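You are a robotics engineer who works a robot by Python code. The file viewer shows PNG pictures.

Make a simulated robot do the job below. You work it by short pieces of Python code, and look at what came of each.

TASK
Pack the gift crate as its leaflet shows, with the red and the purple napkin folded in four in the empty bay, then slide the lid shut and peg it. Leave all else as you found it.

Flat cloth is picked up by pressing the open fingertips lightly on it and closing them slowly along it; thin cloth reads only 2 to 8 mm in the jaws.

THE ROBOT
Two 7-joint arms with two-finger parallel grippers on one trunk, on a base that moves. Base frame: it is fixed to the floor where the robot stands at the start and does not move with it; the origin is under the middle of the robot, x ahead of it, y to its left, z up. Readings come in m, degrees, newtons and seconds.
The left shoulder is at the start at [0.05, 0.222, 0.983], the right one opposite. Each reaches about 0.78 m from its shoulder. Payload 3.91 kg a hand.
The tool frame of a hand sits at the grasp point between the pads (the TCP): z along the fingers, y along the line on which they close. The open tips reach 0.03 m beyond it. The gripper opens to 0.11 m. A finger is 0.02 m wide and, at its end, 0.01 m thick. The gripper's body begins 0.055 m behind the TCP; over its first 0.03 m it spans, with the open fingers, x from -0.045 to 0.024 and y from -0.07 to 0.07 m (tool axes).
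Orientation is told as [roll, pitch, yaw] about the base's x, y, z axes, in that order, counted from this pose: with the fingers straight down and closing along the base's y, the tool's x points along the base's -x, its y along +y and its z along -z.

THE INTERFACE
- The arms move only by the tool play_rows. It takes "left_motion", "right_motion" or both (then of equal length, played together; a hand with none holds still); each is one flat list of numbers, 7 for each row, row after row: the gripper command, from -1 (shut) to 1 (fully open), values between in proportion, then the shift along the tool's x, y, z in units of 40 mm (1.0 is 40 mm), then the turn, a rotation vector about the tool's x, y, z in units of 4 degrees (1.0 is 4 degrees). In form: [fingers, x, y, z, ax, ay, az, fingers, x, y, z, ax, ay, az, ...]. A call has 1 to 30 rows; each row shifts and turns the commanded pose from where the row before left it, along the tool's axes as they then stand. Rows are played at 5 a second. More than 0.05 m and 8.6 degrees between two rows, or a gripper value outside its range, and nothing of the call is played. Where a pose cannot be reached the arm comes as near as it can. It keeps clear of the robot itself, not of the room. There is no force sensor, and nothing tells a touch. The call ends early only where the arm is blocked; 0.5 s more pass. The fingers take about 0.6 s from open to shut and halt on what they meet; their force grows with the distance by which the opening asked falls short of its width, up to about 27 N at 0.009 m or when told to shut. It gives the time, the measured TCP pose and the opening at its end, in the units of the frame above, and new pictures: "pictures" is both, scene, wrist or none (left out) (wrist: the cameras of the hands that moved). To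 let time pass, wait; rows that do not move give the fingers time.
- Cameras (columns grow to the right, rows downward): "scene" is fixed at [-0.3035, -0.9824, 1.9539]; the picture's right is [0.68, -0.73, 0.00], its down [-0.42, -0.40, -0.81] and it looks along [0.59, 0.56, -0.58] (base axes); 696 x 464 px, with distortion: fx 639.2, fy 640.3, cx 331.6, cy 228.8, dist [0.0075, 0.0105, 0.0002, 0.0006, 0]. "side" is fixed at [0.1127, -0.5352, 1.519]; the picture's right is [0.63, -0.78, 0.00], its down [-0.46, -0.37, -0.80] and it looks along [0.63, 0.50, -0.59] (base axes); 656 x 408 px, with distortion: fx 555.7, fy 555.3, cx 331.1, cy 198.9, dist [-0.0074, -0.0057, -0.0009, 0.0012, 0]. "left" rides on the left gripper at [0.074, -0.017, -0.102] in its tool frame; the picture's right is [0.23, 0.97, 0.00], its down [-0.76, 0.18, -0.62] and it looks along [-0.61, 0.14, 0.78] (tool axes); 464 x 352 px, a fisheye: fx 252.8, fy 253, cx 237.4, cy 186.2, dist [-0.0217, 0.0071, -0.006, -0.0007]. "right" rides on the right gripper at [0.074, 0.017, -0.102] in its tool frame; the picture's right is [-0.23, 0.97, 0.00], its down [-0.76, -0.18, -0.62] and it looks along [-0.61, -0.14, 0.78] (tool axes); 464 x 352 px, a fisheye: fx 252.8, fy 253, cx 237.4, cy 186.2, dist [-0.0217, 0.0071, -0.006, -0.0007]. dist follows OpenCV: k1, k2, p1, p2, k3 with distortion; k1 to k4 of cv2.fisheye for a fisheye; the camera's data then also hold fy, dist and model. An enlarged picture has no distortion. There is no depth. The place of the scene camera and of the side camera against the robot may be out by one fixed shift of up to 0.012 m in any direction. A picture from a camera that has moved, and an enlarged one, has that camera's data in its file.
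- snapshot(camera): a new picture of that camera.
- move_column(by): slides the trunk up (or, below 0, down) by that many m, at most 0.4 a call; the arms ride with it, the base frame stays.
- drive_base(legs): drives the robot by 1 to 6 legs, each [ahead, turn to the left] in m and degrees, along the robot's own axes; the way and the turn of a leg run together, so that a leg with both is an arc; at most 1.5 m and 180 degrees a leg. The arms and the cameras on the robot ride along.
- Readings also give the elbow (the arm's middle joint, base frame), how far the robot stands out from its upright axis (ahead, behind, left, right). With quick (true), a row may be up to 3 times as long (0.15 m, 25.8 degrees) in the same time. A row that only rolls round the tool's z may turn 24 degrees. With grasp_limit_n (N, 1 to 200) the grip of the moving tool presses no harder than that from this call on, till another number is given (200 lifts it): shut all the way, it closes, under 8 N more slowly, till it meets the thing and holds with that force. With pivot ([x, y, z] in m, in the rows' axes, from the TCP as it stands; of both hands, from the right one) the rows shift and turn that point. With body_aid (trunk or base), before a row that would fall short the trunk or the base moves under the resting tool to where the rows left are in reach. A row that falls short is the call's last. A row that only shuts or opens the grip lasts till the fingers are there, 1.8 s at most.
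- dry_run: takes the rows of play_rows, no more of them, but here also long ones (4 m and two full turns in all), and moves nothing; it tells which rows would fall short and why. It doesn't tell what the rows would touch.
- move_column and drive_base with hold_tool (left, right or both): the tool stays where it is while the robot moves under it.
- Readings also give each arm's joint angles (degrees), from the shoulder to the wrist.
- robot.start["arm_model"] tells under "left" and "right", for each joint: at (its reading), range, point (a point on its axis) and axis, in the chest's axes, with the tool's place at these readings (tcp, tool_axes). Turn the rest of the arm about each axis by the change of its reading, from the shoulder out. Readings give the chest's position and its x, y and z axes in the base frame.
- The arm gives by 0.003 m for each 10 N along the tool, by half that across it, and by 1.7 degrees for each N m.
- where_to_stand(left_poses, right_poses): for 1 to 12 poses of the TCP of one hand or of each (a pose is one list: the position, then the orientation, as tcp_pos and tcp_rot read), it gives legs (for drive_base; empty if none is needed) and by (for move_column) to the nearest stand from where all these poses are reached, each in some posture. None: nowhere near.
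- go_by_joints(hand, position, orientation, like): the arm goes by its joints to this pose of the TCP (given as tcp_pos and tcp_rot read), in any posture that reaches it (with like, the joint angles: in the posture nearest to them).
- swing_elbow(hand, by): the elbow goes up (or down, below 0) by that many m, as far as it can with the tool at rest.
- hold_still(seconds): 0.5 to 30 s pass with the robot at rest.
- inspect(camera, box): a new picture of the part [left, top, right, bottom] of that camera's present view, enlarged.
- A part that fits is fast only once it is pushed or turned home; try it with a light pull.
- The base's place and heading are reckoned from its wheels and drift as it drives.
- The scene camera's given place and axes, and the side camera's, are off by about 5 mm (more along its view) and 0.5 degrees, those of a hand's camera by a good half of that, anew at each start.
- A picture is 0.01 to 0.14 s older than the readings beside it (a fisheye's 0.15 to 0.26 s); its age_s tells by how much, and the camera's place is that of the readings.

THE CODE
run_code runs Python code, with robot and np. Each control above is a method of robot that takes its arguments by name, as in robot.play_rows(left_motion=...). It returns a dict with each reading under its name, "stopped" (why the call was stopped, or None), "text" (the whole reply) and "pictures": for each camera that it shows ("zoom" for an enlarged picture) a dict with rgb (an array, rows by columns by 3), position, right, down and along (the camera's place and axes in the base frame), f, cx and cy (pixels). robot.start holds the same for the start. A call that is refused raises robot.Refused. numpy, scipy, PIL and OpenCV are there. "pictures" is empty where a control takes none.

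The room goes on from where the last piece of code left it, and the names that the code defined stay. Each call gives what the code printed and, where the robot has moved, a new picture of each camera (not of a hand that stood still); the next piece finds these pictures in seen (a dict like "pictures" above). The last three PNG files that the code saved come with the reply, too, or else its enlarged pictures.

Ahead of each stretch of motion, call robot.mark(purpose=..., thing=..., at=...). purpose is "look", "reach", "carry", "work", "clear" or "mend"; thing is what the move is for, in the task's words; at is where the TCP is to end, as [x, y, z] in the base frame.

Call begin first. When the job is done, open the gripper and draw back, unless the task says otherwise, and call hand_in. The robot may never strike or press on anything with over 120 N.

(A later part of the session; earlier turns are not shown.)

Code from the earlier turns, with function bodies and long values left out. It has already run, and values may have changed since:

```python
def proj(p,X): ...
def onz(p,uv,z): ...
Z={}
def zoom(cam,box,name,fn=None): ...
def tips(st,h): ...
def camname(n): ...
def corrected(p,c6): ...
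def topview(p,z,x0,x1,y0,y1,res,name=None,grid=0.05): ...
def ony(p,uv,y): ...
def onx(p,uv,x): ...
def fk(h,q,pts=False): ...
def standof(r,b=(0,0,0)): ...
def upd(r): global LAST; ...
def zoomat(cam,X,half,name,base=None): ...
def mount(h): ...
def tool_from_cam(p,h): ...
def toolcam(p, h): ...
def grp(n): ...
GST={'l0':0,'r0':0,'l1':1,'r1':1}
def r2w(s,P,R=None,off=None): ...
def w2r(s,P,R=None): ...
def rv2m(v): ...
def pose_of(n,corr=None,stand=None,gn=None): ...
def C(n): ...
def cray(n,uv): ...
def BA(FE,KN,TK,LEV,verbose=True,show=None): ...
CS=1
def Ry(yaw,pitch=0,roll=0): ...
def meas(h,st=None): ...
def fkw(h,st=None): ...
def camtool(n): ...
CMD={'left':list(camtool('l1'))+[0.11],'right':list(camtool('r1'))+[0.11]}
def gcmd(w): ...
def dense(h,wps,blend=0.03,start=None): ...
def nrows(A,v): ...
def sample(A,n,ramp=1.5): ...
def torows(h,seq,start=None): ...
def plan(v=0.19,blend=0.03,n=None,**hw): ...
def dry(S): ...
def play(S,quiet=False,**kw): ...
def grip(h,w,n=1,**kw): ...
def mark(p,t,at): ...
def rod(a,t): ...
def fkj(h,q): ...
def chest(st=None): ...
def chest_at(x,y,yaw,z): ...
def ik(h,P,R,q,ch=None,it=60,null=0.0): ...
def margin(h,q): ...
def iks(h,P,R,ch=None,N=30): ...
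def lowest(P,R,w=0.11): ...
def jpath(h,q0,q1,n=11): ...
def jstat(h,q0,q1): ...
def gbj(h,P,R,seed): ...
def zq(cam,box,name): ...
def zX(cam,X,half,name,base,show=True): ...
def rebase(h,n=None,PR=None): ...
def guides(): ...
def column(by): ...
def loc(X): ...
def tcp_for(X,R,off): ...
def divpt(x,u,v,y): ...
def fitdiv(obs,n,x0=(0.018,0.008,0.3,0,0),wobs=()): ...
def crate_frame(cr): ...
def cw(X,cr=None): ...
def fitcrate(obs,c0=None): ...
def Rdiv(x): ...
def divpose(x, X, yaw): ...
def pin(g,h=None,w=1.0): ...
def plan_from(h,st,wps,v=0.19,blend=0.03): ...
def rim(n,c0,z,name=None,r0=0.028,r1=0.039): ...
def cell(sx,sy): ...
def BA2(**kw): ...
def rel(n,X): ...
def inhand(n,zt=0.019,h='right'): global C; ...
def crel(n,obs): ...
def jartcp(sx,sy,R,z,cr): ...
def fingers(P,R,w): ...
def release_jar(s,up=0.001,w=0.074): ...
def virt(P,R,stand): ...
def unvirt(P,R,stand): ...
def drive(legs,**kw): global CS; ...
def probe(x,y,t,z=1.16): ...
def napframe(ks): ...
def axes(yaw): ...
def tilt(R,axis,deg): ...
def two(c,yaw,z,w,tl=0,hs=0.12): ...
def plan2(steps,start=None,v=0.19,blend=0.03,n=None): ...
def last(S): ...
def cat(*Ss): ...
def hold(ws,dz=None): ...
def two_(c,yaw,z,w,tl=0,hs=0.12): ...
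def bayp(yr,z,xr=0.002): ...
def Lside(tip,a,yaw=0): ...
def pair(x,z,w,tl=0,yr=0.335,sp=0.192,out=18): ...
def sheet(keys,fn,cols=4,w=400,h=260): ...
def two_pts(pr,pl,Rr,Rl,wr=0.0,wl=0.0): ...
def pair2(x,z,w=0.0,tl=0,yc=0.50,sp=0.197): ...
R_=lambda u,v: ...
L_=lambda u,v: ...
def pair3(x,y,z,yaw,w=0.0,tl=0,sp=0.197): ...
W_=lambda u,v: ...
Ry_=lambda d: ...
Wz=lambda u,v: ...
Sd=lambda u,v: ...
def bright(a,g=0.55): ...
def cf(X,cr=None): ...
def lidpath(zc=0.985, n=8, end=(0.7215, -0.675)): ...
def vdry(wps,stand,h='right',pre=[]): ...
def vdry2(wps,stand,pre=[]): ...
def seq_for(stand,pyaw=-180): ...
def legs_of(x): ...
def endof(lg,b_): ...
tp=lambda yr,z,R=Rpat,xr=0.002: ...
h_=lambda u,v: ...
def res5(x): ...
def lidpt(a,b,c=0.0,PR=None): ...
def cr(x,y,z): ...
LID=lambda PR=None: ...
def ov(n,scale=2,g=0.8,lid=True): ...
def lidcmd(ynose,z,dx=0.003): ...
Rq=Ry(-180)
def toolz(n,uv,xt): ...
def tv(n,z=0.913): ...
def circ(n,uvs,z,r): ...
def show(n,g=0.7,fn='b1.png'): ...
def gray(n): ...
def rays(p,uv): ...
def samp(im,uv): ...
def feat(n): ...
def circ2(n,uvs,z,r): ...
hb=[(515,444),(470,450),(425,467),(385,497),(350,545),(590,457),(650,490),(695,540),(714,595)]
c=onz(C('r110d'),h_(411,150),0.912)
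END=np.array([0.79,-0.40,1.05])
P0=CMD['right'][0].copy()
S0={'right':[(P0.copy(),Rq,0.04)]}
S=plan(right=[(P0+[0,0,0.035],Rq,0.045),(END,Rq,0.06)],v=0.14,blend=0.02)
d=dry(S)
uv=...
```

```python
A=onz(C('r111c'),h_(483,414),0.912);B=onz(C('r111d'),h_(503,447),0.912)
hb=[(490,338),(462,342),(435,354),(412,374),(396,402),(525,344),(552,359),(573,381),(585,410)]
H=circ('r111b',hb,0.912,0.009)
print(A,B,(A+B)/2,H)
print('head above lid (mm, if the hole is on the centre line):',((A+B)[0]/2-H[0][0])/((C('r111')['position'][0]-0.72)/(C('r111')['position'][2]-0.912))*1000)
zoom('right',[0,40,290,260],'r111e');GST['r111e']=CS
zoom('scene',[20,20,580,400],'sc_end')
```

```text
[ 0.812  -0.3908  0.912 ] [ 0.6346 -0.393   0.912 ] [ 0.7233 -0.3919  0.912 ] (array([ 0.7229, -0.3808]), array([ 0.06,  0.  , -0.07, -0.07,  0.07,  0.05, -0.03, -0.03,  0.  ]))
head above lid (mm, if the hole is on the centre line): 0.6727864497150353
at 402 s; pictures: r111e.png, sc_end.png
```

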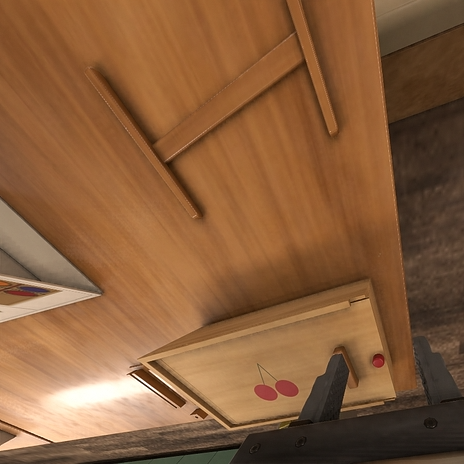

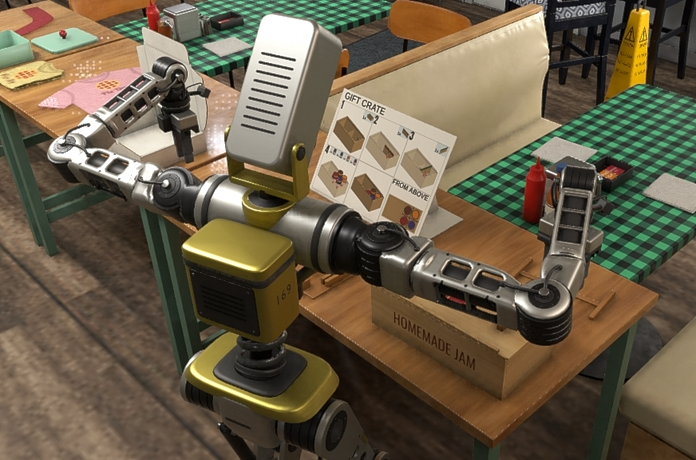

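Request:
hand_in()

```text
Handed in.
```

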